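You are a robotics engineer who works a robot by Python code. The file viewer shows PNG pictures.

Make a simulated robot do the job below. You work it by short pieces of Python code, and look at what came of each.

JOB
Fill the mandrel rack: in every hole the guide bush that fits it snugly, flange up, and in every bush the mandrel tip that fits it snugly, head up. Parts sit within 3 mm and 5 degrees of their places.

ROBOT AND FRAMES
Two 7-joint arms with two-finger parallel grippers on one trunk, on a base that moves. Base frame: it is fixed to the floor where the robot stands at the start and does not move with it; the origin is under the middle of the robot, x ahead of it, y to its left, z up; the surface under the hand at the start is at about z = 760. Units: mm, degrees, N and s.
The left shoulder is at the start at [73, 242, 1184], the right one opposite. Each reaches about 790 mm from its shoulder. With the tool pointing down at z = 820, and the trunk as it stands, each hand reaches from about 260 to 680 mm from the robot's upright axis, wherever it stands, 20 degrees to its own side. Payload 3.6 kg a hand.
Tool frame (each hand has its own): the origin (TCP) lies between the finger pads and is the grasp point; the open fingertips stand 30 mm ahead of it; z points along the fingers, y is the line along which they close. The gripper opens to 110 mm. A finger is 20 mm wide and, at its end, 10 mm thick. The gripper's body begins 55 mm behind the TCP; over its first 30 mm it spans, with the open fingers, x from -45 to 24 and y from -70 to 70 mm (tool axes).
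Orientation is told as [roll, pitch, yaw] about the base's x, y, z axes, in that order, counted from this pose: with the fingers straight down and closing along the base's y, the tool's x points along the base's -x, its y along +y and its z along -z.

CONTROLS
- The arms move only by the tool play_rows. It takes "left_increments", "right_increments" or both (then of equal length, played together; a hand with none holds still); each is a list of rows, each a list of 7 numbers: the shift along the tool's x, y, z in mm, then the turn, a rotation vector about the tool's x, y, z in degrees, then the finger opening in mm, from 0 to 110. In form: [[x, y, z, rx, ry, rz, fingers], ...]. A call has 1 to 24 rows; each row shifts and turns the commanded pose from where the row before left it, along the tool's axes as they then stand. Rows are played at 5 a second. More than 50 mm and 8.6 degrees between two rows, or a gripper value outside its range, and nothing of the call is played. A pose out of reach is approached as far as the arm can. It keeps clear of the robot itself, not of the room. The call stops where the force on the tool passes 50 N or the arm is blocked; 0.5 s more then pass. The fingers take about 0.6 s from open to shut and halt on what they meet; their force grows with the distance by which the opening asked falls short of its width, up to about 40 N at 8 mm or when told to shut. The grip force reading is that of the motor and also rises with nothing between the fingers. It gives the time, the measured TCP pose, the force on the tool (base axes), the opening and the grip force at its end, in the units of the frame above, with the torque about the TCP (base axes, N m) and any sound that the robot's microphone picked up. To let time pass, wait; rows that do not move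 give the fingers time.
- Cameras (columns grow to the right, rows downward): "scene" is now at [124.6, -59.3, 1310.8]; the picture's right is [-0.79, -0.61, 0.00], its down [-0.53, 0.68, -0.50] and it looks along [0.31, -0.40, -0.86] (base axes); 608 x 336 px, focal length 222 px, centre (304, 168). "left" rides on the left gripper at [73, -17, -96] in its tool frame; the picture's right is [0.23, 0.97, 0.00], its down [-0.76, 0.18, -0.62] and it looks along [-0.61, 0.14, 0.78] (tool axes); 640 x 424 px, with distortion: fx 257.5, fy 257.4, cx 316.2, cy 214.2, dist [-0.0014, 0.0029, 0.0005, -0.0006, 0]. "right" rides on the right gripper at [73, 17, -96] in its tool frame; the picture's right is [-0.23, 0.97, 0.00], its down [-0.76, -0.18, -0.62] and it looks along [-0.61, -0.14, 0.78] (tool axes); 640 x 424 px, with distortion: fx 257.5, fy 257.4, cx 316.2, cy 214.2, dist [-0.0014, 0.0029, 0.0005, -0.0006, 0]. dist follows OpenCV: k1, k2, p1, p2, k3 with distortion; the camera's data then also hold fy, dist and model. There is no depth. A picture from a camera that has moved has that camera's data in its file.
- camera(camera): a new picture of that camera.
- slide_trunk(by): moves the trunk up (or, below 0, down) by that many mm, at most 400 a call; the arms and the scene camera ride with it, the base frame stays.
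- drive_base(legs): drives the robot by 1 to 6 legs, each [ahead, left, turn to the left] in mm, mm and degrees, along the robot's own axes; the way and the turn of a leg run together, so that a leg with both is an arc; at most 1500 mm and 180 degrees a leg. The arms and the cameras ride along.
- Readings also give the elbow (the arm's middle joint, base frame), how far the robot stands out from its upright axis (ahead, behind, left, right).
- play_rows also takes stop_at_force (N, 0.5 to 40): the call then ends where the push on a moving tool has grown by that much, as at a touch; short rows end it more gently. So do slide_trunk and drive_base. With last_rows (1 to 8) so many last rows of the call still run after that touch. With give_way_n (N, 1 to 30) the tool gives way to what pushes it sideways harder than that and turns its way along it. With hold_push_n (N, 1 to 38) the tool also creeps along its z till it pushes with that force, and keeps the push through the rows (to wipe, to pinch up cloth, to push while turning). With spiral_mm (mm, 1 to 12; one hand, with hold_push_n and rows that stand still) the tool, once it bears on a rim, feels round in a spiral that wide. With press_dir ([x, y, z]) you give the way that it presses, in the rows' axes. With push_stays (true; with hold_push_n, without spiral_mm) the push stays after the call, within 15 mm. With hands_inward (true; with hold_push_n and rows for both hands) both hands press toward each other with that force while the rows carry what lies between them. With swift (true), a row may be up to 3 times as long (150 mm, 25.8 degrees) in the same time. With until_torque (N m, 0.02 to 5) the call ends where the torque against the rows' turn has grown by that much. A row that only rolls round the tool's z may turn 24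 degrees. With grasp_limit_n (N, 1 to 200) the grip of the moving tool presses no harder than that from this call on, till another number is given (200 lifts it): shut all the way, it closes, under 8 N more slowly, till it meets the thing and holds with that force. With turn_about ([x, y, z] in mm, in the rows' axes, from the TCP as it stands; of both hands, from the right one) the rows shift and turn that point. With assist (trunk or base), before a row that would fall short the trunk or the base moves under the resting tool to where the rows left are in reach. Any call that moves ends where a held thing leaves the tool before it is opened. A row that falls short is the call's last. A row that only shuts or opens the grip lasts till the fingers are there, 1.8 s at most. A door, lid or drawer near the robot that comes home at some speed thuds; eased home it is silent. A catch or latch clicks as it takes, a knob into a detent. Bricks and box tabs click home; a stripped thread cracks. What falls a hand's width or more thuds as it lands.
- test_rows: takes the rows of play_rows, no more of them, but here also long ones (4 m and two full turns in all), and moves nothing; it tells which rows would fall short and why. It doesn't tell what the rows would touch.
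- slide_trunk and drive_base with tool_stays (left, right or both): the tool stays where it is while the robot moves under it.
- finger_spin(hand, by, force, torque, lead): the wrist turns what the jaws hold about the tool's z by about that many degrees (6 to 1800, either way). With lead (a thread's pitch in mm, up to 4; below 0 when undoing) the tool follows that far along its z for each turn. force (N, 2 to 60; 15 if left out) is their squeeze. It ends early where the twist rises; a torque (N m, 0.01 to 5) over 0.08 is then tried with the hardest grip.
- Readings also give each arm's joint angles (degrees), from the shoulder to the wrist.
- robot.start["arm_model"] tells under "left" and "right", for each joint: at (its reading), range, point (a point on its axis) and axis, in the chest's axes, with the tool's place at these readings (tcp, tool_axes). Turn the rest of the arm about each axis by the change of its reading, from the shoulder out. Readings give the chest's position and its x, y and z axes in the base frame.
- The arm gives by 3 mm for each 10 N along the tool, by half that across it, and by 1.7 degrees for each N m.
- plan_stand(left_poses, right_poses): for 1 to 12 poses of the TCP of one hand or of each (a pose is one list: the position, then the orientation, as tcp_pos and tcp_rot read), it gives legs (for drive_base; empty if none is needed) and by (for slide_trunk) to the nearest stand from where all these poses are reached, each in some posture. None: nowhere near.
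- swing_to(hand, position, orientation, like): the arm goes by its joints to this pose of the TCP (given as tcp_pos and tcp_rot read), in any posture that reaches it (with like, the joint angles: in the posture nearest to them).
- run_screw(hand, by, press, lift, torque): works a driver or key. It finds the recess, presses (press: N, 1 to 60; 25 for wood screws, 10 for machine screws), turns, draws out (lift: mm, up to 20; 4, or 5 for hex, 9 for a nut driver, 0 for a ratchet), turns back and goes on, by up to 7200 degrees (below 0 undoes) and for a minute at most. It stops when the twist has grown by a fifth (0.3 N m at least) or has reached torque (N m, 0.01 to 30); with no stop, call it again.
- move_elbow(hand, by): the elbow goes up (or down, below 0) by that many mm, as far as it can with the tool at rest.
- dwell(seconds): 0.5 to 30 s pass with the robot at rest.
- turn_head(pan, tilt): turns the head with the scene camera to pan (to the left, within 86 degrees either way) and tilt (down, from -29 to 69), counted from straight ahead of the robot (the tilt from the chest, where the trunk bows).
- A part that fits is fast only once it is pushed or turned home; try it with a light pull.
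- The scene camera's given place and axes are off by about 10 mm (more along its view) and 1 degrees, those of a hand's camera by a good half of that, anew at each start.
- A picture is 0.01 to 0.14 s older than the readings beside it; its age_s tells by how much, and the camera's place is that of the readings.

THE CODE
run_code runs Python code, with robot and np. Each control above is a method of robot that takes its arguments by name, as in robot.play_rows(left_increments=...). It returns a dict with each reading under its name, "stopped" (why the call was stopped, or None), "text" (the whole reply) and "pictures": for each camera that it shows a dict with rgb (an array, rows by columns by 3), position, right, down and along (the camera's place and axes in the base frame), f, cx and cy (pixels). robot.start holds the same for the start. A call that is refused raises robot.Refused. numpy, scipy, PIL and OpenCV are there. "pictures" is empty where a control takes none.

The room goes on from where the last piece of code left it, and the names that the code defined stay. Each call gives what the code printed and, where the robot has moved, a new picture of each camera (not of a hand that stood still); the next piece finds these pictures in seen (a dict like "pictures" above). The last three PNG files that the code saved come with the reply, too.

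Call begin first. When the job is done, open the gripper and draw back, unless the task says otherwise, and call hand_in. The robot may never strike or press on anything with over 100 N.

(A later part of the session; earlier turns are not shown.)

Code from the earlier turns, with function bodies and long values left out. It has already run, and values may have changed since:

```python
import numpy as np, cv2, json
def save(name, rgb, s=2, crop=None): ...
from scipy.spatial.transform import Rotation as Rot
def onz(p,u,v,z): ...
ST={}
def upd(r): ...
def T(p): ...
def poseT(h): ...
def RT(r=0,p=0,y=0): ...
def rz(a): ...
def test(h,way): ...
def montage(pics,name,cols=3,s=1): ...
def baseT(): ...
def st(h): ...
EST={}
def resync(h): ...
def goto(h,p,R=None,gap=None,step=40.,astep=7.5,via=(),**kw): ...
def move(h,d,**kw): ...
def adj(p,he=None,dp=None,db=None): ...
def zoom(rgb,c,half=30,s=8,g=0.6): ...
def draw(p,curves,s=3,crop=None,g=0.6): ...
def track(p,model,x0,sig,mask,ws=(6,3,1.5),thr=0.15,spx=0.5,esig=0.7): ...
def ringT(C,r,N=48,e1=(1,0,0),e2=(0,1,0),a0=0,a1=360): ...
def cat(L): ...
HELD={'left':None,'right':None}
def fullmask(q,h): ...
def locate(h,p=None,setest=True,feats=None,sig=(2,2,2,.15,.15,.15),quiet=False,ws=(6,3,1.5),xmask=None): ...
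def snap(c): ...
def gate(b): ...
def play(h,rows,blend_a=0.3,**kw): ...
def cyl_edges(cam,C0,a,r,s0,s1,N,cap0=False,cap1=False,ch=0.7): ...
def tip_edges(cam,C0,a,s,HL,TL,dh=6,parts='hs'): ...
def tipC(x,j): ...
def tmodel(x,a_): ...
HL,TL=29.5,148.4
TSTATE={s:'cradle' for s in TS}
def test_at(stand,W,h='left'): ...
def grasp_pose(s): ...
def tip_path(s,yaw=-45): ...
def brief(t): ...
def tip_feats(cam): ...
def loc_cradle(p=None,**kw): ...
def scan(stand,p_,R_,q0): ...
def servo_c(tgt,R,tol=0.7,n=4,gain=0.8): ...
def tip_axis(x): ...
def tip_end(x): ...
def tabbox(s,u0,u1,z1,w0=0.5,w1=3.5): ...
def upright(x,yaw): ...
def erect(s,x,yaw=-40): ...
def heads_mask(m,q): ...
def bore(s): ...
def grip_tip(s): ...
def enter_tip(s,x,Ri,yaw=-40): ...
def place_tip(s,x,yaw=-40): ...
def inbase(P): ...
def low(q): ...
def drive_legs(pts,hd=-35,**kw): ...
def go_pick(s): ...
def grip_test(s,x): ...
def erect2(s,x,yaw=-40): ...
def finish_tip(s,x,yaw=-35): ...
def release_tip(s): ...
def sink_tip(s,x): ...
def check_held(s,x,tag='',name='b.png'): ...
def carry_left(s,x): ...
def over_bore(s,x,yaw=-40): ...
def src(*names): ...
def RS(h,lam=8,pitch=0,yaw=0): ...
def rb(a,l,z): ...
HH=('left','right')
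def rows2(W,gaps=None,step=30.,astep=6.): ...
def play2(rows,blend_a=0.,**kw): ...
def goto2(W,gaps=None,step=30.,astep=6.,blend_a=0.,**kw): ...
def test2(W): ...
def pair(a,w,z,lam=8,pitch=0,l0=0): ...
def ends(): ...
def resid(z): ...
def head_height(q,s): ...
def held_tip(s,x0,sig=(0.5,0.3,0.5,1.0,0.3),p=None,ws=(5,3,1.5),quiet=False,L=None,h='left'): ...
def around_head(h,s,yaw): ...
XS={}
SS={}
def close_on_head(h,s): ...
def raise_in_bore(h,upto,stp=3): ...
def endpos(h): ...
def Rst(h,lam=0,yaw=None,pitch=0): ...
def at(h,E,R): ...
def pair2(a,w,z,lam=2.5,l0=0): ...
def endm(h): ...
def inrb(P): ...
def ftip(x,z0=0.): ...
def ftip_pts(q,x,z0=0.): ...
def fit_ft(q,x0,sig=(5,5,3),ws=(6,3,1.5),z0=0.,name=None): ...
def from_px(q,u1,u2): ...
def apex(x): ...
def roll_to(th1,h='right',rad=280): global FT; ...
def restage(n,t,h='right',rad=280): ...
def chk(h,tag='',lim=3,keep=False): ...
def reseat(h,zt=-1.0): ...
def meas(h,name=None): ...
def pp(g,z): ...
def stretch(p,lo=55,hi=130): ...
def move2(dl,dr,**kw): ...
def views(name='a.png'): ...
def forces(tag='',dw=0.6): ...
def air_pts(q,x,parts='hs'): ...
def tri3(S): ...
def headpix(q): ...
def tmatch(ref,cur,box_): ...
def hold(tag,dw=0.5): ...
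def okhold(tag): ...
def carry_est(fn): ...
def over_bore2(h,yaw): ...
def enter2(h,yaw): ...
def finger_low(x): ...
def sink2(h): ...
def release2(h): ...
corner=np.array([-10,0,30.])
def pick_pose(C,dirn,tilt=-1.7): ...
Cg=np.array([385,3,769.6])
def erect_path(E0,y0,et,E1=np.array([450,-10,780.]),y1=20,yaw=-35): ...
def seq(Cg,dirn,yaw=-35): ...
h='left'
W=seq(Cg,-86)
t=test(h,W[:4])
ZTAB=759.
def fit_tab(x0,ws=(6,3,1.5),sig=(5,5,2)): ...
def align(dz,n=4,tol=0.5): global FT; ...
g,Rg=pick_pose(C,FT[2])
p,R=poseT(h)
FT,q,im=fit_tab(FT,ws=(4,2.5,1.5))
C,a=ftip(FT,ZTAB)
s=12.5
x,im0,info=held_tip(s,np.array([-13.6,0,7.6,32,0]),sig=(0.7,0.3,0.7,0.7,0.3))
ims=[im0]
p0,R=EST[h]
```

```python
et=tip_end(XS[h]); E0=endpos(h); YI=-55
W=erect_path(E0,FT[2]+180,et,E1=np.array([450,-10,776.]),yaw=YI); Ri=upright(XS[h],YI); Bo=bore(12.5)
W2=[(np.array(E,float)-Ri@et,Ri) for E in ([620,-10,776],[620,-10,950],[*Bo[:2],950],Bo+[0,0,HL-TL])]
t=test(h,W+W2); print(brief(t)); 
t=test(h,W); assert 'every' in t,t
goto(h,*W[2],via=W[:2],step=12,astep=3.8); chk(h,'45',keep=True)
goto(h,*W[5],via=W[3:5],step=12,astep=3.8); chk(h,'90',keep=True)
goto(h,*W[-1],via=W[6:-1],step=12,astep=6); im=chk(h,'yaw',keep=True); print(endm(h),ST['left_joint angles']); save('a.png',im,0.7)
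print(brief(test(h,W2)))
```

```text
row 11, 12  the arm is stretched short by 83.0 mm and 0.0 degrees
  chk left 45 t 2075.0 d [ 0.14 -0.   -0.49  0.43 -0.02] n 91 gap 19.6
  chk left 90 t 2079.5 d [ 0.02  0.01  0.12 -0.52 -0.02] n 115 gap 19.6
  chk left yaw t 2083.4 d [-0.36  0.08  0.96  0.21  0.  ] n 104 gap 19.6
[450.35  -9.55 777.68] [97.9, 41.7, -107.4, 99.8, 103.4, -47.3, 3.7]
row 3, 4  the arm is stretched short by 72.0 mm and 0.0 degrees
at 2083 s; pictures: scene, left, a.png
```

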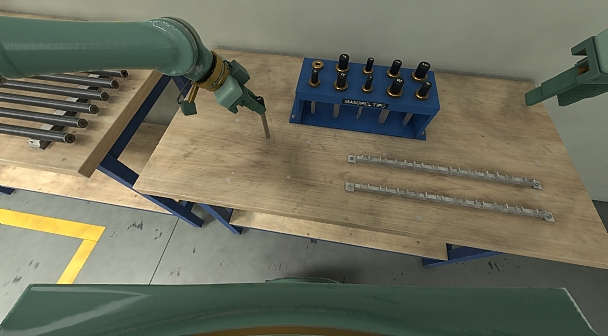

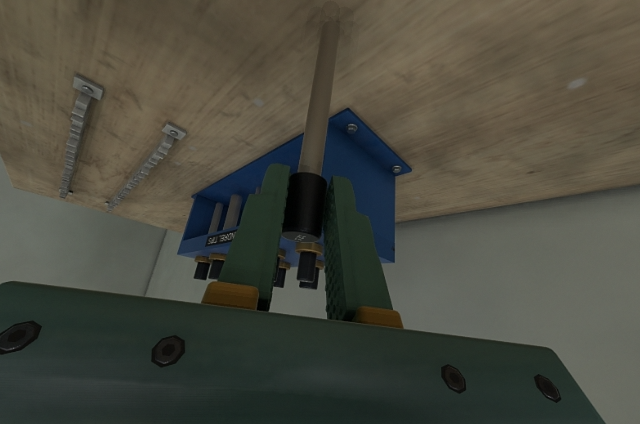

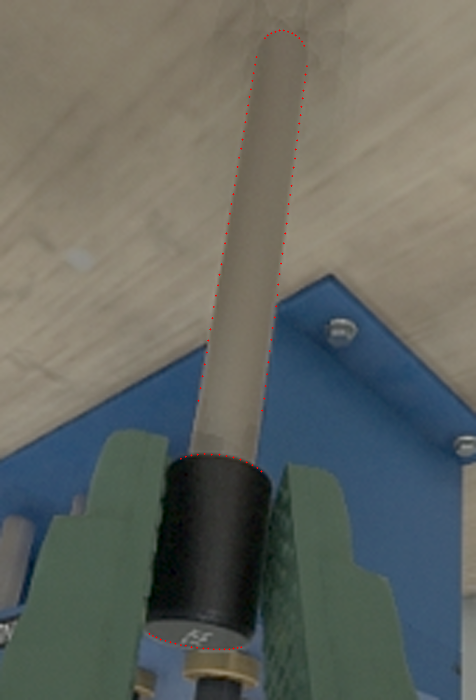

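```python
et=tip_end(XS[h]); Ri=upright(XS[h],YI)
W2=[(np.array(E,float)-Ri@et,Ri) for E in ([620,-10,778],[620,-10,950],[*Bo[:2],950],Bo+[0,0,HL-TL])]
stand=(-70,-170,-15); t=test_at(stand,[(endpos(h)-Ri@et,Ri)]+W2); print(t); assert 'every' in t
n0,t0,hd=baseT(); d=rz(-hd)@np.array([stand[0]-n0,stand[1]-t0,0])
r=upd(robot.drive_base(legs=[[float(d[0]),float(d[1]),0.],[0.,0.,float(stand[2]-hd)]],tool_stays='left')); print(r['stopped'],baseT())
upd(robot.dwell(seconds=0.5))
for k in HH: resync(k)
print(endm(h)); chk(h,'base',keep=True)
t=test(h,W2); assert 'every' in t,t
goto(h,*W2[0],step=15); chk(h,'shift',keep=True)
r=goto(h,*W2[1],step=8,stop_at_force=15); assert not r['stopped']; im=chk(h,'raise',keep=True); save('a.png',im,0.7); print(XS[h])
```

```text
every row is in reach
None (np.float64(-71.48756705194437), np.float64(-167.69027329273976), -14.5)
[447.59  -7.55 777.45]
  chk left base t 2089.4 d [ 1.04 -0.04  1.34  0.23 -0.  ] n 103 gap 19.6
  chk left shift t 2092.9 d [ 1.02 -0.04  0.54 -0.13 -0.16] n 97 gap 19.6
STOPPED left stopped in row 4 (left hand): the held thing left the tool; the commanded pose is now the measured one
Traceback (most recent call last):
  File "code151", line 11, in <module>
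    r=goto(h,*W2[1],step=8,stop_at_force=15); assert not r['stopped']; im=chk(h,'raise',keep=True); save('a.png',im,0.7); print(XS[h])
  File "code14", line 34, in goto
    return play(h,mkrows(p0,Ra,list(via)+[(p,R)],gap,step,astep),**kw)
  File "code44", line 6, in play
    raise RuntimeError(r['text'])
RuntimeError: clock: 2094.5
left_tcp_pos: [569.4, -227.6, 944.6]
left_tcp_rot: [-0.3, -31.1, -76.7]
left_ft_force: [-0.2, 0.7, 0.7]
left_wrist_torque: [-0.02, 0.03, -0.01]
left_finger_gap: 0.0
left_grip_force: 30.5
left_joint angles: [97.4, 54.9, -103.5, 77.4, 120.1, -54.8, -9.8]
left_elbow: [378.4, 93.0, 1177.7]
right_tcp_pos: [-31.3, -671.6, 1081.6]
right_tcp_rot: [-0.1, -19.6, -37.5]
right_ft_force: [-0.8, 0.3, -0.4]
right_wrist_torque: [0.02, 0.02, -0.01]
right_finger_gap: 40.0
right_grip_force: 0.1
right_joint angles: [125.4, 86.8, -102.2, 130.0, 119.9, -104.4, 76.7]
right_elbow: [-365.9, -641.6, 1202.0]
left joints allow a turn about the tool's z of: [170.0, -200.0]
trunk travel left (down, up): [-303.0, 460.0]
robot x, y, heading: [-129.1, -128.7, -36.5]
stands out: [650.0, 304.0, 548.0, 618.0]
chest position: [-87.2, -159.3, 1190.7]
chest axes: [[0.7938, -0.5907, -0.145], [0.597, 0.8022, 0.0], [0.1163, -0.0866, 0.9894]]
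head pan, tilt: [0.0, 60.0]
stops so far: 1, the hardest at 56 N
stopped in row 4 (left hand): the held thing left the tool; the commanded pose is now the measured one
at 2095 s; pictures: scene, right, left
```

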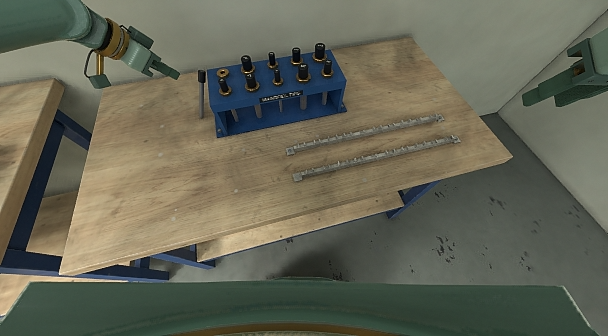

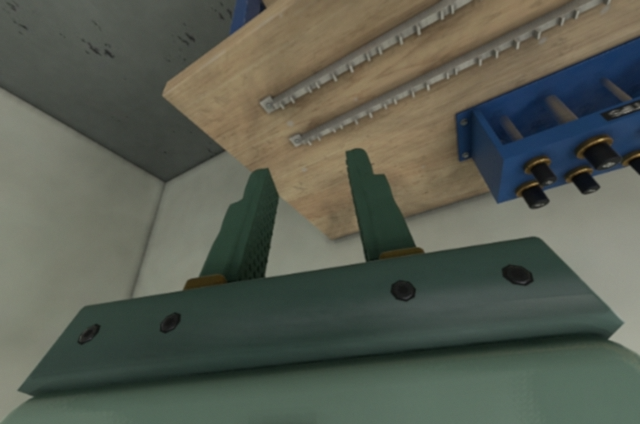

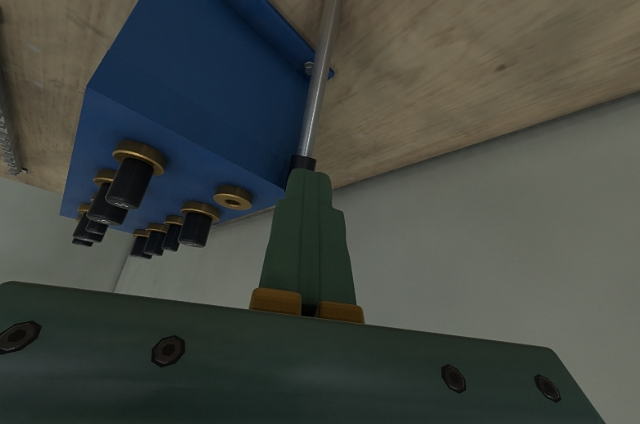

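```python
HELD['left']=None; TSTATE[12.5]='table'
r=upd(robot.dwell(seconds=2)); print([l for l in r['text'].split('\n') if 'heard' in l])
ps=snap('scene'); pl=snap('left'); pr=snap('right')
montage([zoom(ps['rgb'],(205,100),60,6),zoom(pl['rgb'],(310,100),100,4)],'a.png',2)
```

```text
['heard: thud']
at 2098 s; pictures: scene, a.png
```

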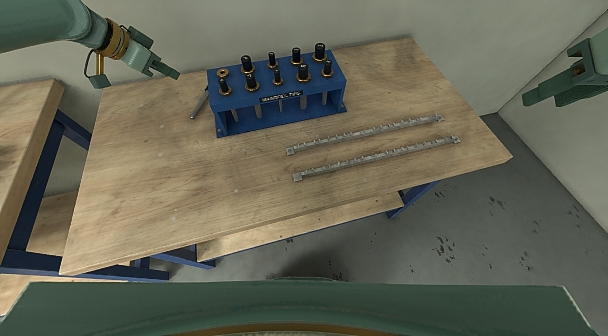

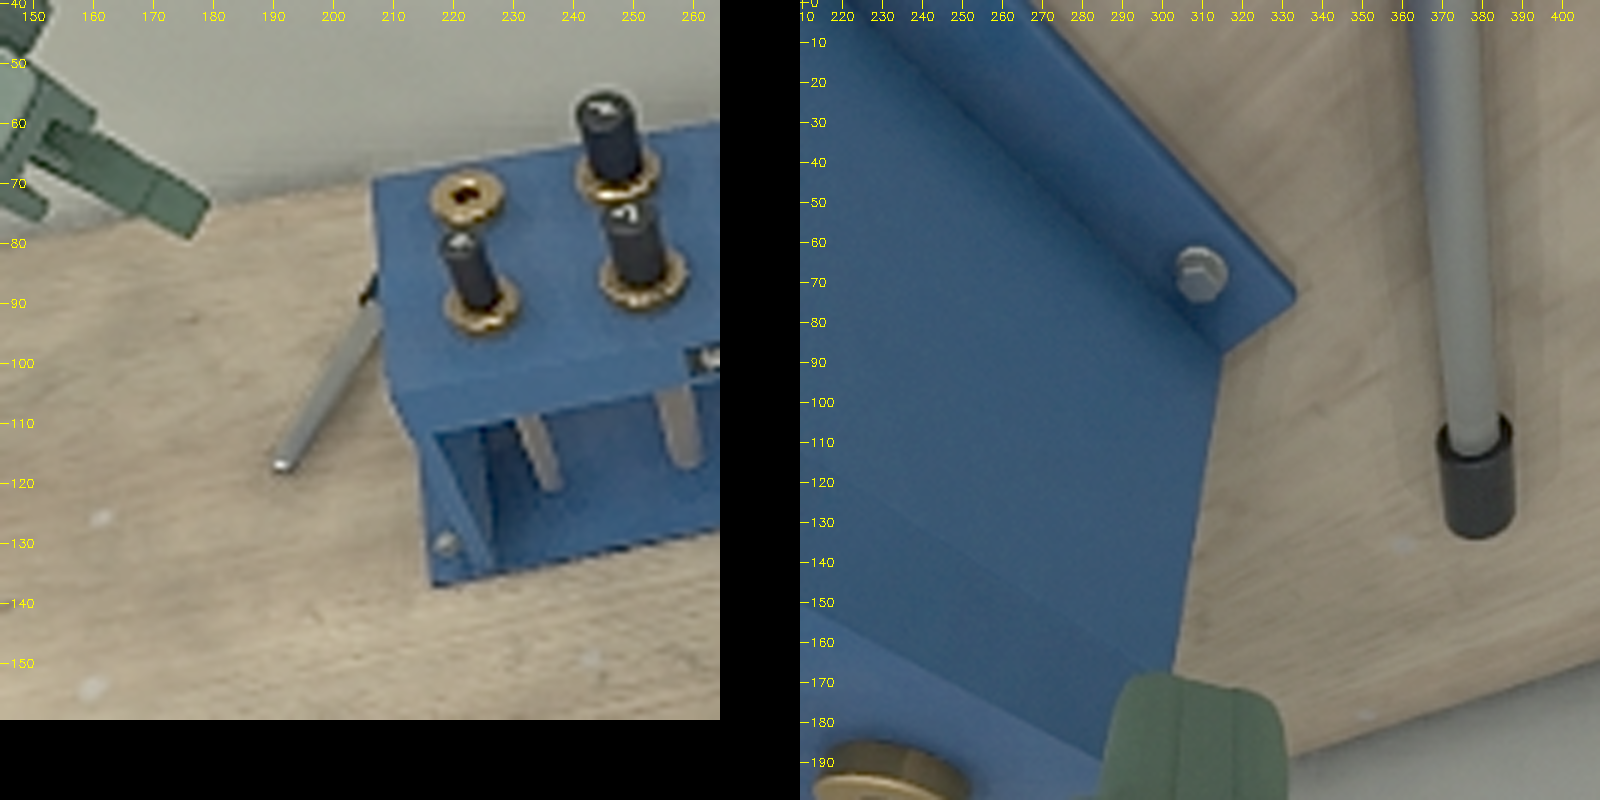

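```python
h='left'; resync(h)
goto(h,np.array([600,40,1000.]),RT(0,-10,-40),via=[(EST[h][0]+[0,0,55],EST[h][1])],gap=60,step=25)
upd(robot.dwell(seconds=1.0)); q=locate(h,xmask=heads_mask); q0=adj(pl)
print(from_px(q0,(378.5,129),(370,0)))
A=onz(q0,378.5,129,769.6); Bq=onz(q0,370,0,766); d=Bq-A; FT=np.array([A[0],A[1],np.degrees(np.arctan2(d[1],d[0]))]); print(FT)
FT,q,im=fit_tab(FT,ws=(10,6,3,1.5),sig=(8,8,4)); C,a=ftip(FT,ZTAB); print(C,C+TL*a)
save('a.png',draw(q,[ftip_pts(q,FT,ZTAB)[0]],2),1)
```

```text
loc left [-1.53 -0.4  -0.1   0.18 -0.06  0.14] n 133 / 141 rms 0.33 vs est [-1.22 -2.3  -0.16]
[1513.56 -532.29  151.87]
[754.8  -54.02 151.97]
tip [754.41 -52.9  152.98] n 71 89 0.49
[754.41 -52.9  769.6 ] [622.27  14.5  765.24]
at 2102 s; pictures: scene, left, a.png
```

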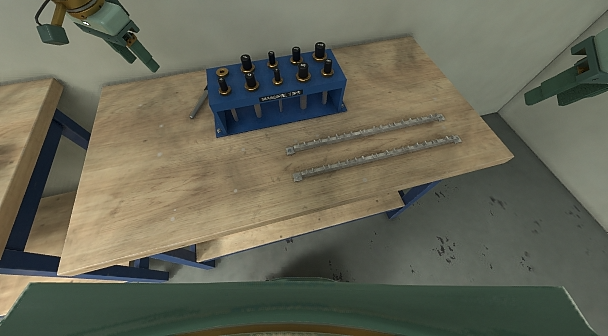

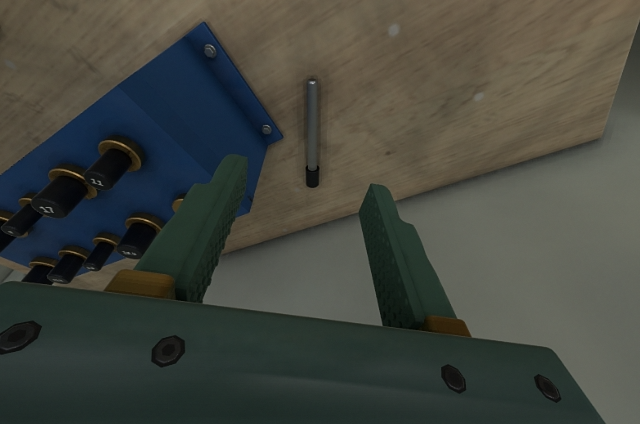

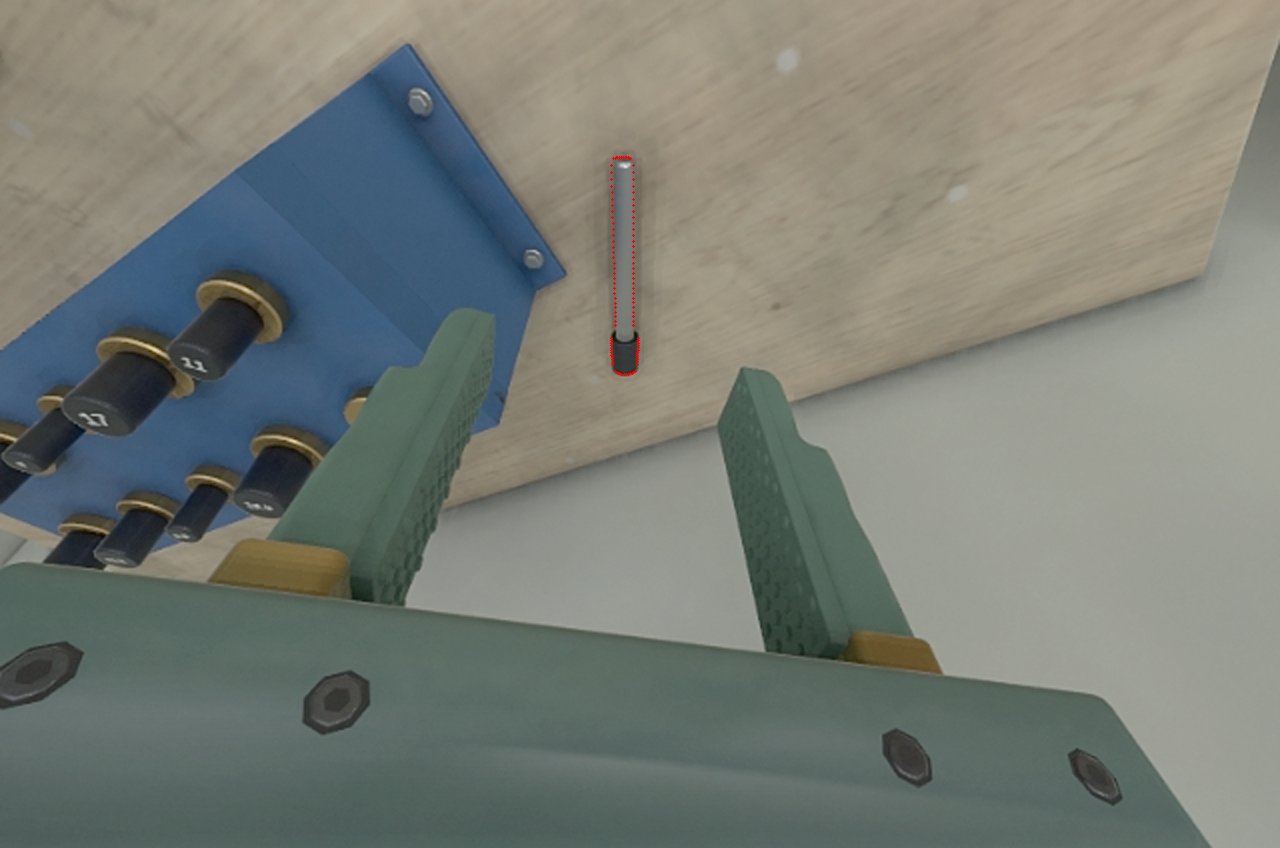

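```python
PS=25.; corner2=np.array([10,0,30.])
def shank_pose(FT,d_end=27,clear=0.8):
    C,a=ftip(FT,ZTAB); P=C+(TL-d_end)*a; R=RT(0,-PS,FT[2]-180)
    fwd=-np.array([a[0],a[1],0]); K=P-4.5*fwd; K[2]=ZTAB+0.5+clear
    return K-R@corner2,R
g,Rg=shank_pose(FT); print(g,[(g+Rg@np.array(c)).round() for c in ([-45,-70,-55],[-45,70,-55],[24,-70,-55],[24,70,-55],[73,-17,-96])])
t=test(h,[(g+[0,0,150],Rg),(g,Rg)]); print(t); assert 'every' in t
goto(h,g+[0,0,120],Rg,gap=28,step=20,blend_a=0.5)
r=goto(h,g+[0,0,45],Rg,step=5,stop_at_force=5,blend_a=0.5); assert not r['stopped']
FT,q,im=fit_tab(FT,ws=(6,3,1.5)); save('a.png',im,1)
```

```text
[639.08   5.92 791.72] [array([623., -64., 861.]), array([687.,  60., 861.]), array([567., -36., 831.]), array([631.,  89., 831.]), array([536.,  39., 848.])]
every row is in reach
tip [754.27 -51.87 152.64] n 82 86 0.32
at 2108 s; pictures: scene, left, a.png
```

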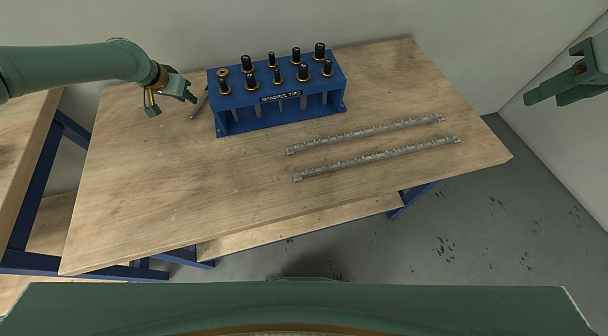

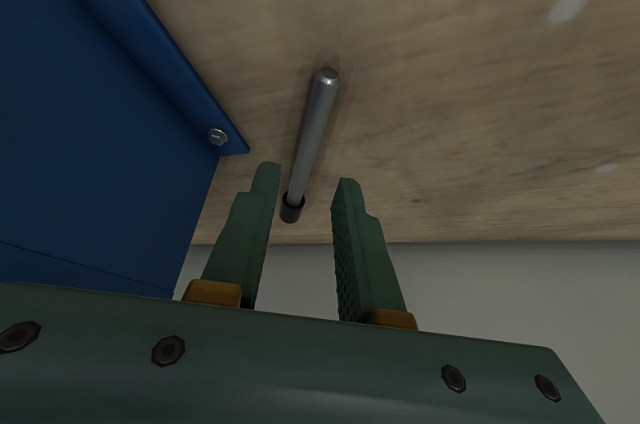

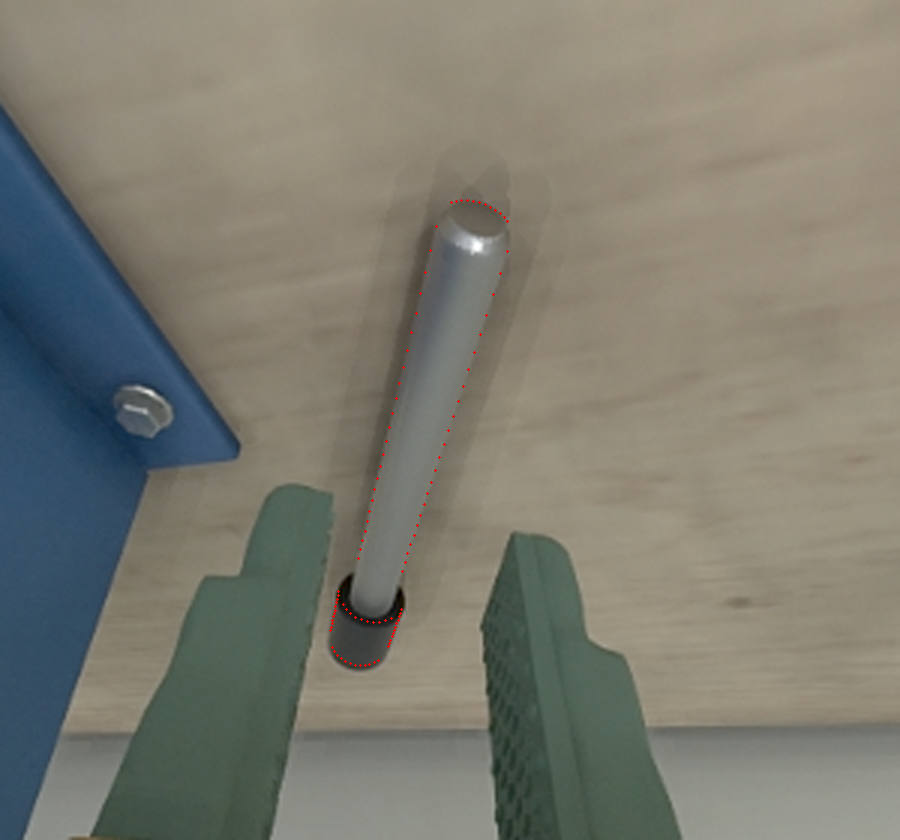

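```python
g,Rg=shank_pose(FT); EST[h]=(q['tcp'],EST[h][1])
r=goto(h,g+[0,0,8],Rg,step=3,stop_at_force=4,blend_a=0); assert not r['stopped']
for i in range(3):
    FT,q,im=fit_tab(FT,ws=(4,2.5,1.5)); g,Rg=shank_pose(FT); e=g+[0,0,5]-q['tcp']; print('  e',e)
    if abs(e@Rg[:,1])<0.5 and abs(e[2])<2: break
    move(h,0.8*e,step=2,stop_at_force=4)
r=move(h,[0,0,-11],step=1.0,stop_at_force=2.5); upd(robot.dwell(seconds=0.6)); p,R=poseT(h); print('corner z',(p+R@corner2)[2],ST['left_mean force'],ST['left_wrist_torque'])
assert (p+R@corner2)[2]<762
FT,q,im=fit_tab(FT,ws=(4,2.5,1.5)); C,a=ftip(FT,ZTAB); CT=q['R'].T@(C-q['tcp']); AT=q['R'].T@a; print('in tool',CT,AT,CT+TL*AT)
move(h,[0,0,1.0+0.3*max(0,ST['left_mean force'][2])],step=0.7)
play(h,[[0,0,0,0,0,0,0]],blend_a=0,grasp_limit_n=200); print('gap',ST['left_finger_gap'],'grip',ST['left_grip_force'],'F',ST['left_ft_force'])
upd(robot.dwell(seconds=0.5)); p1=snap(h)
r=move(h,[0,0,8],step=1.5,stop_at_force=8); upd(robot.dwell(seconds=2)); print('F',ST['left_mean force'],ST['left_wrist_torque'],ST['left_finger_gap']); p2=snap(h)
montage([zoom(p['rgb'],(305,170),80,4) for p in (q,p1,p2)],'a.png',3)
```

```text
tip [755.12 -52.23 152.65] n 77 82 0.43
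  e [ 1.45  0.53 -2.63]
tip [755.62 -51.9  152.73] n 75 81 0.42
  e [ 0.71  0.53 -0.76]
tip [754.71 -52.38 152.69] n 76 82 0.4
  e [-0.22  0.72  0.66]
STOPPED left stopped in row 7 (left hand): the force on the tool changed by as much as was asked; the commanded pose now lies on the row's line, as far along as the tool got
corner z 760.1975608858501 [-0.38, -0.72, 1.42] [-0.04, -0.02, -0.03]
tip [755.4  -52.24 152.63] n 74 83 0.46
in tool [-108.07   -1.2    76.1 ] [ 0.92  0.   -0.4 ] [27.97 -0.64 16.81]
gap 11.0 grip 39.8 F [-0.2, 0.3, 0.5]
F [-0.35, 0.04, -2.08] [0.08, 0.06, -0.01] 11.0
at 2123 s; pictures: scene, left, a.png
```

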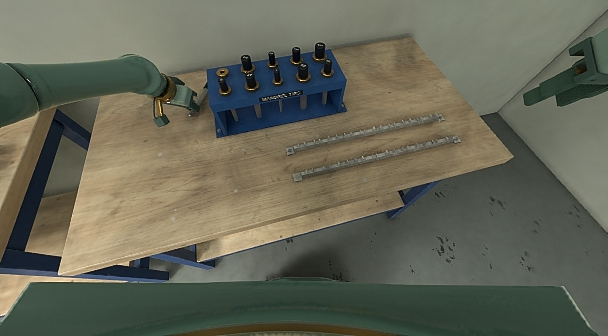

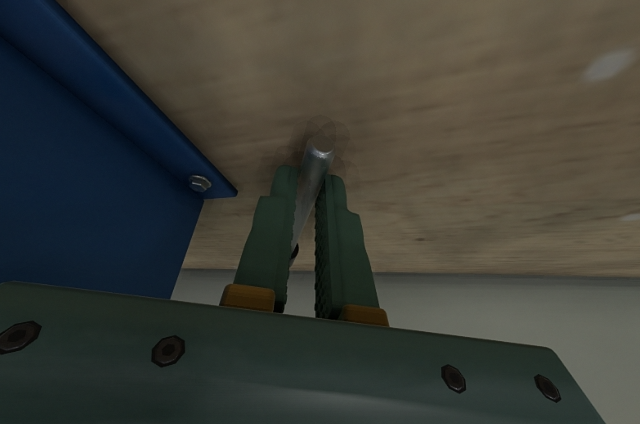

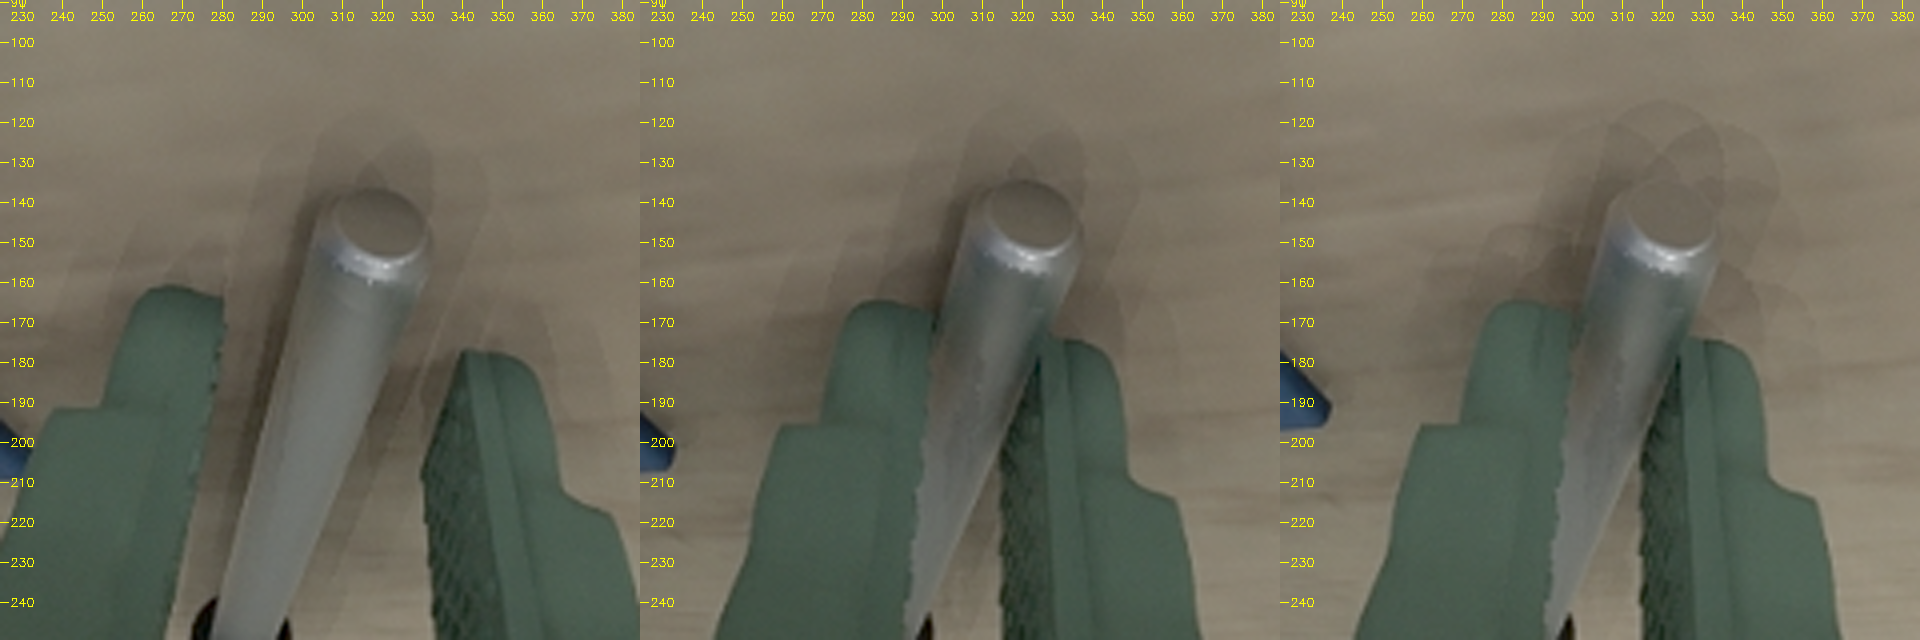

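```python
ES=np.array([28.4,0,17.8]); AS=np.array([-0.917,0,0.399]); HELD['left']=[(ES,ES+TL*AS,6.25),(ES+(TL-HL)*AS,ES+TL*AS,10.3)]
def sp(E,yaw,tilt=0): 
    R=RT(0,-PS-tilt,yaw); return (np.array(E,float)-R@ES,R)
z=ZTAB+6.25+11
W=[sp([622,15,z],-27.4,1.5),sp([506,74,z],-27.4,1.5),sp([450,110,z],-45,1.5),sp([425,110,z],-70,1.5),sp([425,88,z],-90,1.5)]
t=test(h,W); print(t); assert 'every' in t
r=goto(h,*W[1],via=W[:1],step=8,blend_a=0.3); upd(robot.dwell(seconds=0.5)); print('F',ST['left_mean force'],ST['left_wrist_torque'],ST['left_finger_gap']); p3=snap(h); print(tmatch(p2,p3,(300,145,340,165)))
assert ST['left_mean force'][2]<-1.4
r=goto(h,*W[-1],via=W[2:-1],step=8,astep=3.5,blend_a=0.3); upd(robot.dwell(seconds=0.5)); print('F',ST['left_mean force'],ST['left_wrist_torque'],ST['left_finger_gap']); p4=snap(h); print(tmatch(p2,p4,(300,145,340,165)))
montage([zoom(p['rgb'],(305,195),80,4) for p in (p2,p3,p4)],'a.png',3); print(ST['left_joint angles'],st('right'))
```

```text
every row is in reach
F [-0.14, 0.0, -1.93] [0.11, 0.07, -0.04] 11.0
[-0.17  0.04  0.97]
F [-0.48, 0.0, -1.72] [0.15, -0.08, 0.01] 11.0
[-5.48 -1.46  0.63]
[88.4, 72.7, -117.9, 99.2, 121.1, -44.3, -54.7] [ 222.53 -634.33 1081.8    -0.1   -19.6   -15.5 ]
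at 2133 s; pictures: scene, left, a.png
```

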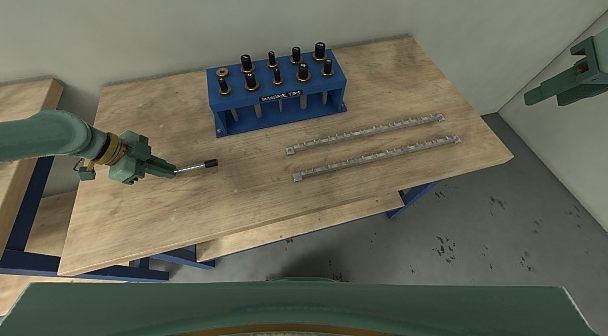

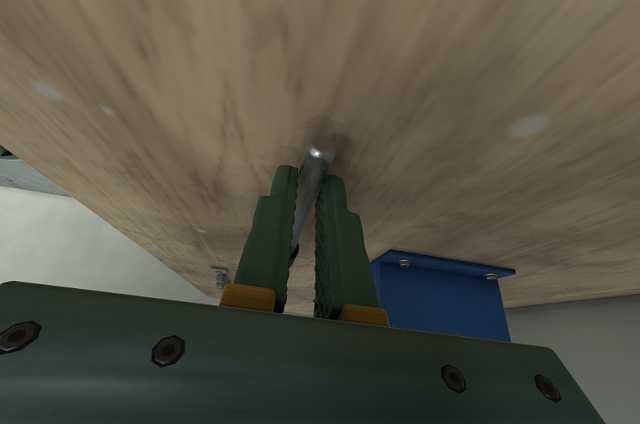

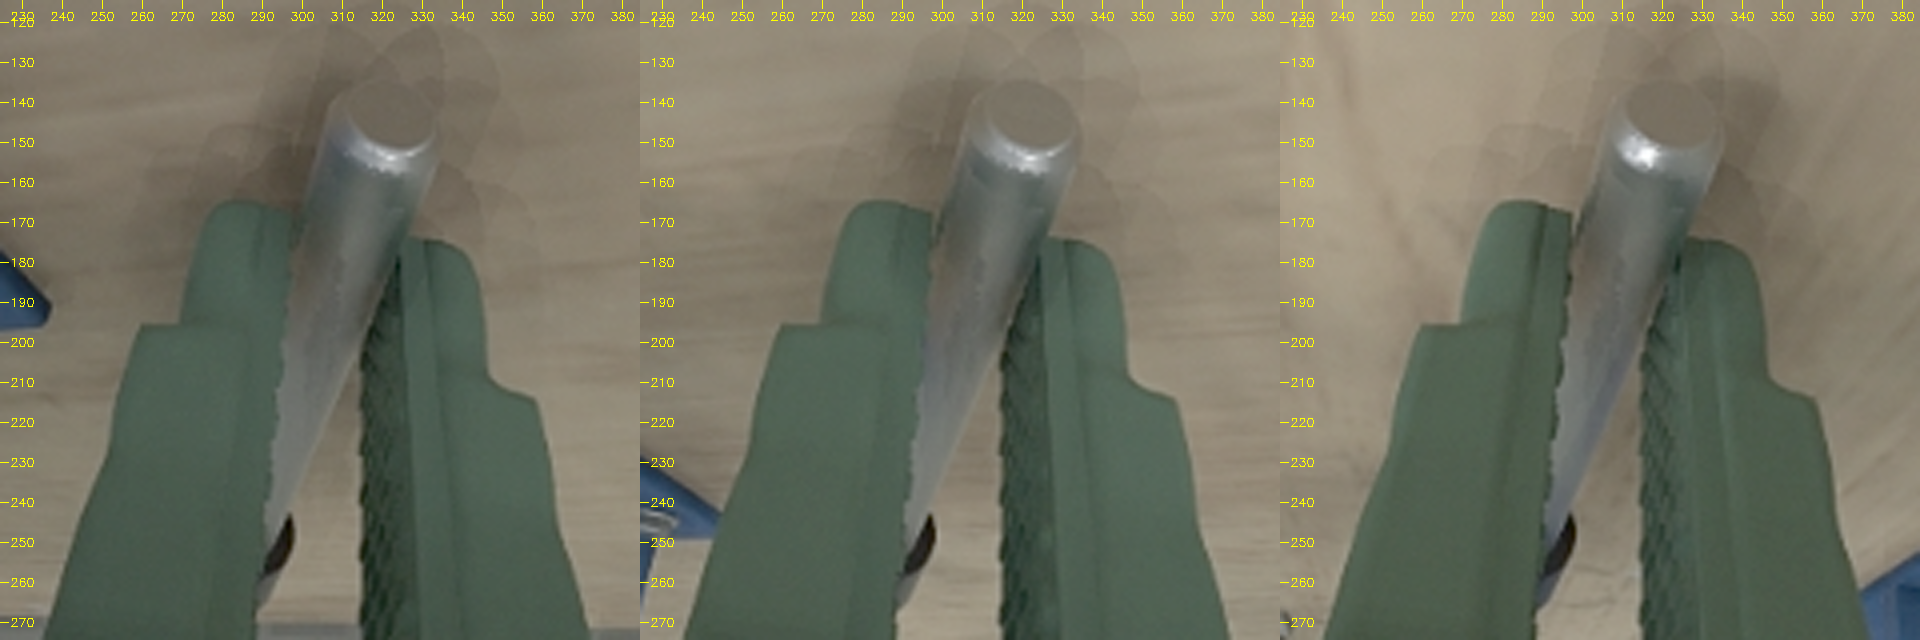

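```python
XD=np.array([-6.5,0,-2.0,20.,0])
TILT=6.5
pL,RL=sp([425,88,ZTAB+6.25+9],-90,TILT); Hh=pL+RL@(ES+TL*AS); ah=-RL@AS; print(Hh,ah,(pL+RL@corner2))
def take_pose(Hh,ah):
    dirn=np.degrees(np.arctan2(ah[1],ah[0])); dn=np.degrees(np.arcsin(-ah[2])); R=RT(0,90-20-dn,dirn-180); return Hh-R@XD[:3],R,dirn-180,dn
def erect_r(E0,y0,dn,et,E1=np.array([440,30,774.]),y1=-20,yaw=20):
    W=[]
    for fr_ in np.arange(1,7)/6:
        an=dn+(90-dn)*fr_; R=RT(0,70-an,y0+(y1-y0)*fr_**1.3); W.append((E0+(E1-E0)*[fr_,1-np.cos(fr_*np.pi/2),fr_]-R@et,R))
    R=RT(0,-20,yaw); W.append((E1-R@et,R)); return W
g,Rg,y0,dn=take_pose(Hh,ah); et=tip_end(XD); print(g,y0,dn)
Wr=[(g+[0,-80,230],RT(0,0,-45)),(g+[0,-60,130],RT(0,30,y0)),(g-35*ah+[0,0,45],Rg),(g,Rg)]+erect_r(g+Rg@et,y0,dn,et); R=Wr[-1][1]; Bo=bore(12.5)
Wk=[(np.array(E,float)-R@et,R) for E in ([620,15,774],[620,15,950],[*Bo[:2],950],Bo+[0,0,HL-TL+7])]
BP=np.array([[x,y,z] for x in(-45,24) for y in(-70,70) for z in(-55,-85)]+[[73+a,17+b,-96+c] for a in(-22,22) for b in(-22,22) for c in(-22,22)])
def clear(p,R):
    P=p+BP@R.T; d=np.maximum(np.maximum([529,-448,759]-P,P-[674,-77,930]),0); return np.linalg.norm(d,axis=1).min().round(),(P[:,2].min()-759).round()
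print([tuple(map(float,clear(*w))) for w in Wr+Wk])
for stand in ((-60,40,0),(-50,80,0),(-60,100,-5),(-50,60,5),(-50,60,10)):
    print(stand,brief(test_at(stand,Wr+Wk,'right')),'|',brief(test_at(stand,[(pL,RL)],'left')))
```

```text
[425.   -58.97 794.87] [-0.    0.99 -0.14] [425.    65.94 773.46]
[425.   -54.15 799.67] -89.99999999999999 7.985804998971126
[(156.0, 326.0), (42.0, 196.0), (34.0, 77.0), (34.0, 27.0), (5.0, 76.0), (0.0, 123.0), (43.0, 163.0), (76.0, 195.0), (92.0, 209.0), (116.0, 196.0), (87.0, 196.0), (33.0, 196.0), (208.0, 372.0), (201.0, 372.0), (39.0, 209.0)]
(-60, 40, 0) ok | ok
(-50, 80, 0) ok | ok
(-60, 100, -5) ok | ok
(-50, 60, 5) ok | ok
(-50, 60, 10) ok | ok
at 2133 s; pictures: scene
```

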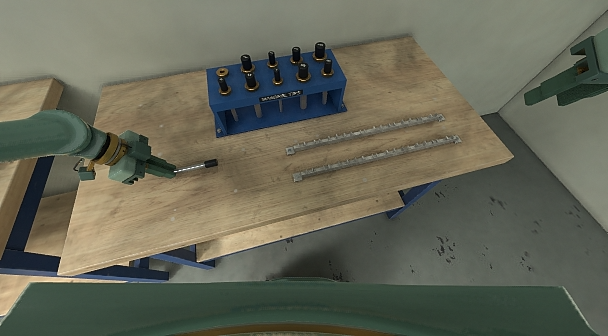

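```python
stand=(-50,60,5); n0,t0,hd=baseT(); d=rz(-hd)@np.array([stand[0]-n0,stand[1]-t0,0])
r=upd(robot.drive_base(legs=[[float(d[0]),float(d[1]),0.],[0.,0.,float(stand[2]-hd)]],tool_stays='left')); print(r['stopped'],baseT())
upd(robot.dwell(seconds=0.5))
for k in HH: resync(k)
print('F',ST['left_mean force'],ST['left_wrist_torque'],ST['left_finger_gap'],st('left'),ST['left_joint angles']); assert ST['left_mean force'][2]<-1.4
goto('left',pL,RL,step=3,astep=1.0,blend_a=0.3)
t=test('right',Wr[:4]); assert 'every' in t,t
goto('right',*Wr[2],via=Wr[:2],gap=20.5+14,step=30,astep=7,blend_a=0.5); print(ST['right_joint angles'])
def air_model(q,x):
    C=np.array(x[:3]); a=np.array([np.cos(np.radians(x[3]))*np.cos(np.radians(x[4])),np.sin(np.radians(x[3]))*np.cos(np.radians(x[4])),np.sin(np.radians(x[4]))]); cam=q['position']
    v=cam-C; w=v-(v@a)*a; e1=w/np.linalg.norm(w); e2=np.cross(a,e1)
    return cat(cyl_edges(cam,C,a,9.9,0,HL,12,cap0=True)+[ringT(C+HL*a,9.6,10,e1,e2,-50,60)]+cyl_edges(cam,C,a,6.25,HL+14,105,24)),C,a
def fit_air(x0,sig=(2,2,1.0,0.7,0.5),ws=(6,3,1.5)):
    upd(robot.dwell(seconds=0.5)); q=adj(snap('right')); m=fullmask(q,'right')
    x,info=track(q,lambda x:(q,)+air_model(q,x)[0],x0,sig,m,ws=ws,thr=0.09,esig=1.0)
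    print('tip',x,'n',info['n'],info.get('N'),info['rms'],'sd',info['sd']); return x,q,draw(q,[air_model(q,x)[0][0]],3,(170,0,470,280))
upd(robot.dwell(seconds=0.5)); p,R=poseT('left'); Hh=p+R@(ES+TL*AS); ah=-R@AS; XA0=np.r_[Hh,np.degrees(np.arctan2(ah[1],ah[0])),np.degrees(np.arcsin(ah[2]))]; print(XA0)
XA,q,im=fit_air(XA0,ws=(9,5,3,1.5)); save('a.png',im,1)
```

```text
None (np.float64(-47.58415251886943), np.float64(61.44915320051995), 5.399999999999999)
F [-0.09, -0.02, -1.73] [0.15, -0.06, 0.01] 11.0 [425.85  71.43 804.7   -0.1  -26.7  -90.2 ] [86.4, 12.6, -113.4, 79.4, 110.9, -45.7, -22.9]
[61.7, 57.9, -85.7, 90.7, 157.9, -49.5, 94.1]
[424.88 -58.81 794.63  90.06  -8.09]
tip [424.1  -56.75 794.78  88.34  -8.22] n 52 63 0.48 sd [0.14 0.37 0.64 0.18 0.48]
at 2149 s; pictures: scene, right, left, a.png
```

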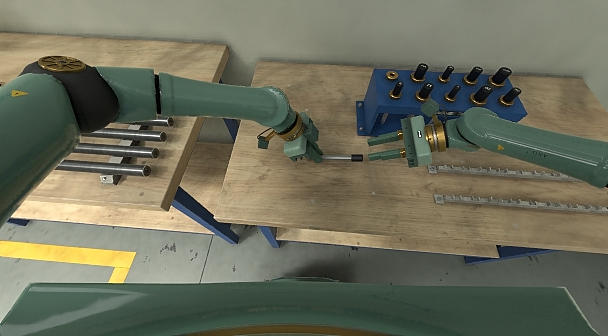

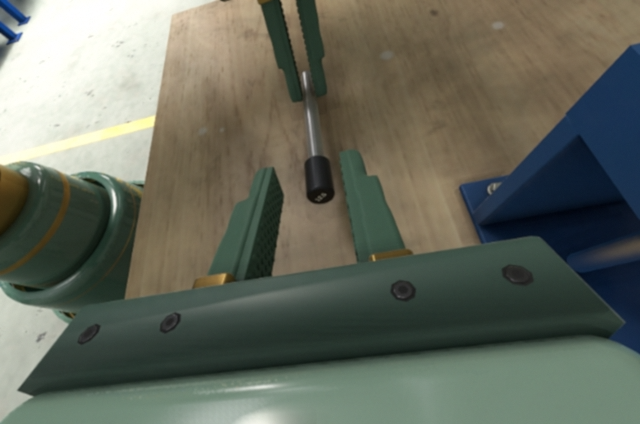

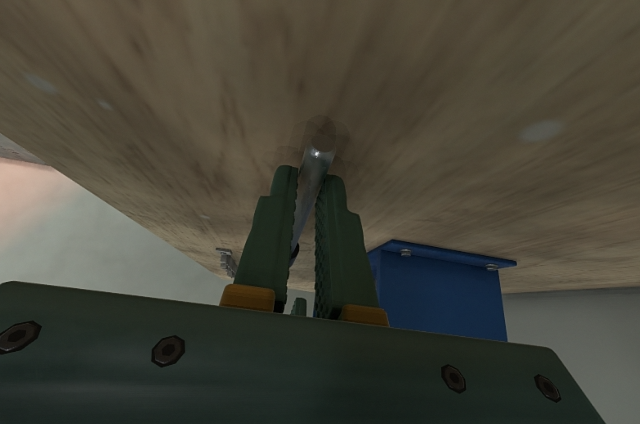

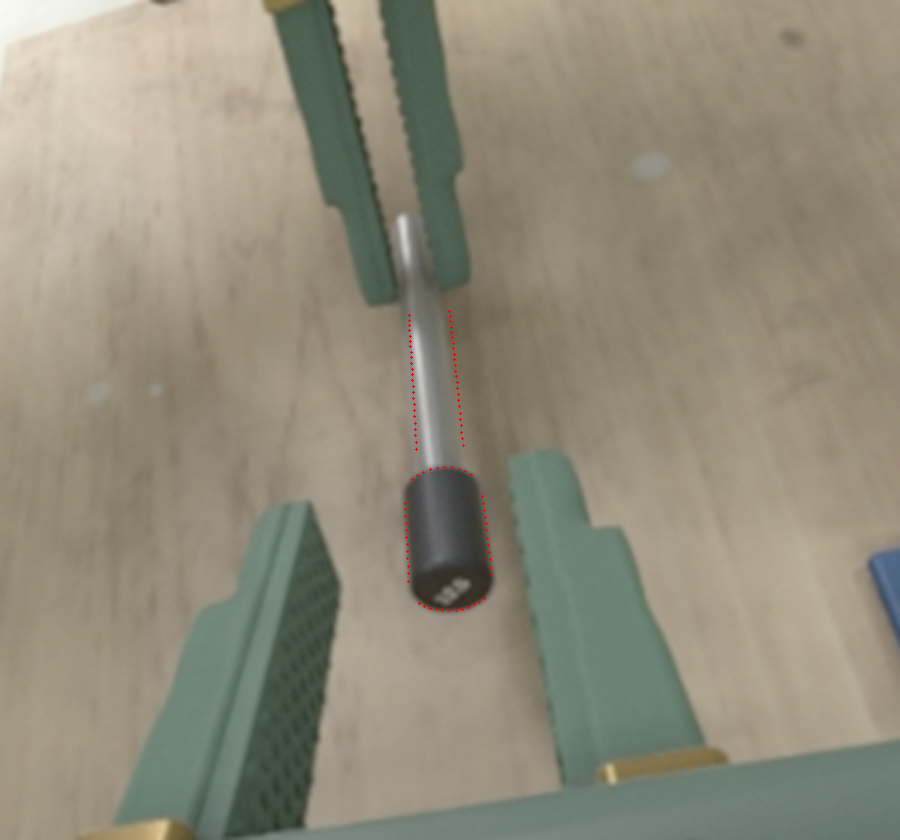

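```python
def air_model(q,x):
    C=np.array(x[:3]); a=np.array([np.cos(np.radians(x[3]))*np.cos(np.radians(x[4])),np.sin(np.radians(x[3]))*np.cos(np.radians(x[4])),np.sin(np.radians(x[4]))]); cam=q['position']
    v=cam-C; w=v-(v@a)*a; e1=w/np.linalg.norm(w); e2=np.cross(a,e1)
    return cat(cyl_edges(cam,C,a,10.0,0,HL,14,cap0=True)+[ringT(C+HL*a,9.7,10,e1,e2,-50,60)]),C,a
h='right'; SA=(2,2,0.7,0.1,0.1)
def serv(back,up,n=4,tol=0.6):
    for i in range(n+1):
        XA,q,im=fit_air(XA0,sig=SA,ws=(5,3,1.5)); _,C,a=air_model(q,XA); g,Rg,_,_=take_pose(C,a); e=g-back*a+[0,0,up]-q['tcp']; ang=np.degrees(Rot.from_matrix(Rg@q['R'].T).as_rotvec()); print('  e',e,'ang',ang,'F',ST['right_mean force'])
        if (abs(e@Rg[:,1])<tol and np.linalg.norm(e)<1.5 and np.linalg.norm(ang)<0.6) or i==n: break
        if np.linalg.norm(ang)>0.6: EST[h]=(q['tcp'],q['R']); r=goto(h,g-back*a+[0,0,up],Rg,step=4,stop_at_force=3,blend_a=0)
        else: r=move(h,e*(0.8 if np.linalg.norm(e)<5 else 1),step=4,stop_at_force=3)
        assert not r['stopped']
    return q,im,C,a
q,im,C,a=serv(15,12,2,1.0)
q,im,C,a=serv(0,0,5,0.5); print('head in tool',q['R'].T@(C-q['tcp']),q['R'].T@a); save('a.png',im,1)
```

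```text
tip [424.35 -56.52 794.35  90.06  -8.09] n 50 50 0.32 sd [0.12 0.32 0.51 0.1  0.1 ]
  e [ -0.59  23.88 -36.39] ang [ 0.14 -0.07  0.1 ] F [-0.43, 0.32, 0.07]
tip [424.68 -56.73 795.34  90.06  -8.08] n 50 50 0.19 sd [0.08 0.22 0.37 0.1  0.1 ]
  e [-0.39 -1.16  1.82] ang [ 0.08 -0.1   0.16] F [0.04, 0.39, 0.22]
tip [424.32 -56.69 794.33  90.06  -8.08] n 50 50 0.22 sd [0.09 0.22 0.37 0.1  0.1 ]
  e [ 0.02 -0.13  0.67] ang [ 0.09 -0.08  0.15] F [0.01, -0.16, 0.15]
tip [424.35 -56.69 794.33  90.06  -8.08] n 50 50 0.23 sd [0.09 0.22 0.37 0.1  0.1 ]
  e [  0.03  14.61 -13.39] ang [ 0.09 -0.08  0.15] F [-0.04, -0.08, 0.12]
tip [423.82 -57.13 795.15  90.06  -8.08] n 50 50 0.2 sd [0.08 0.17 0.32 0.1  0.1 ]
  e [ 0.45 -0.18 -0.5 ] ang [ 0.16 -0.13  0.08] F [0.3, -0.43, -0.04]
head in tool [-7.03  0.47 -1.9 ] [ 0.34 -0.    0.94]
at 2157 s; pictures: scene, right, a.png
```

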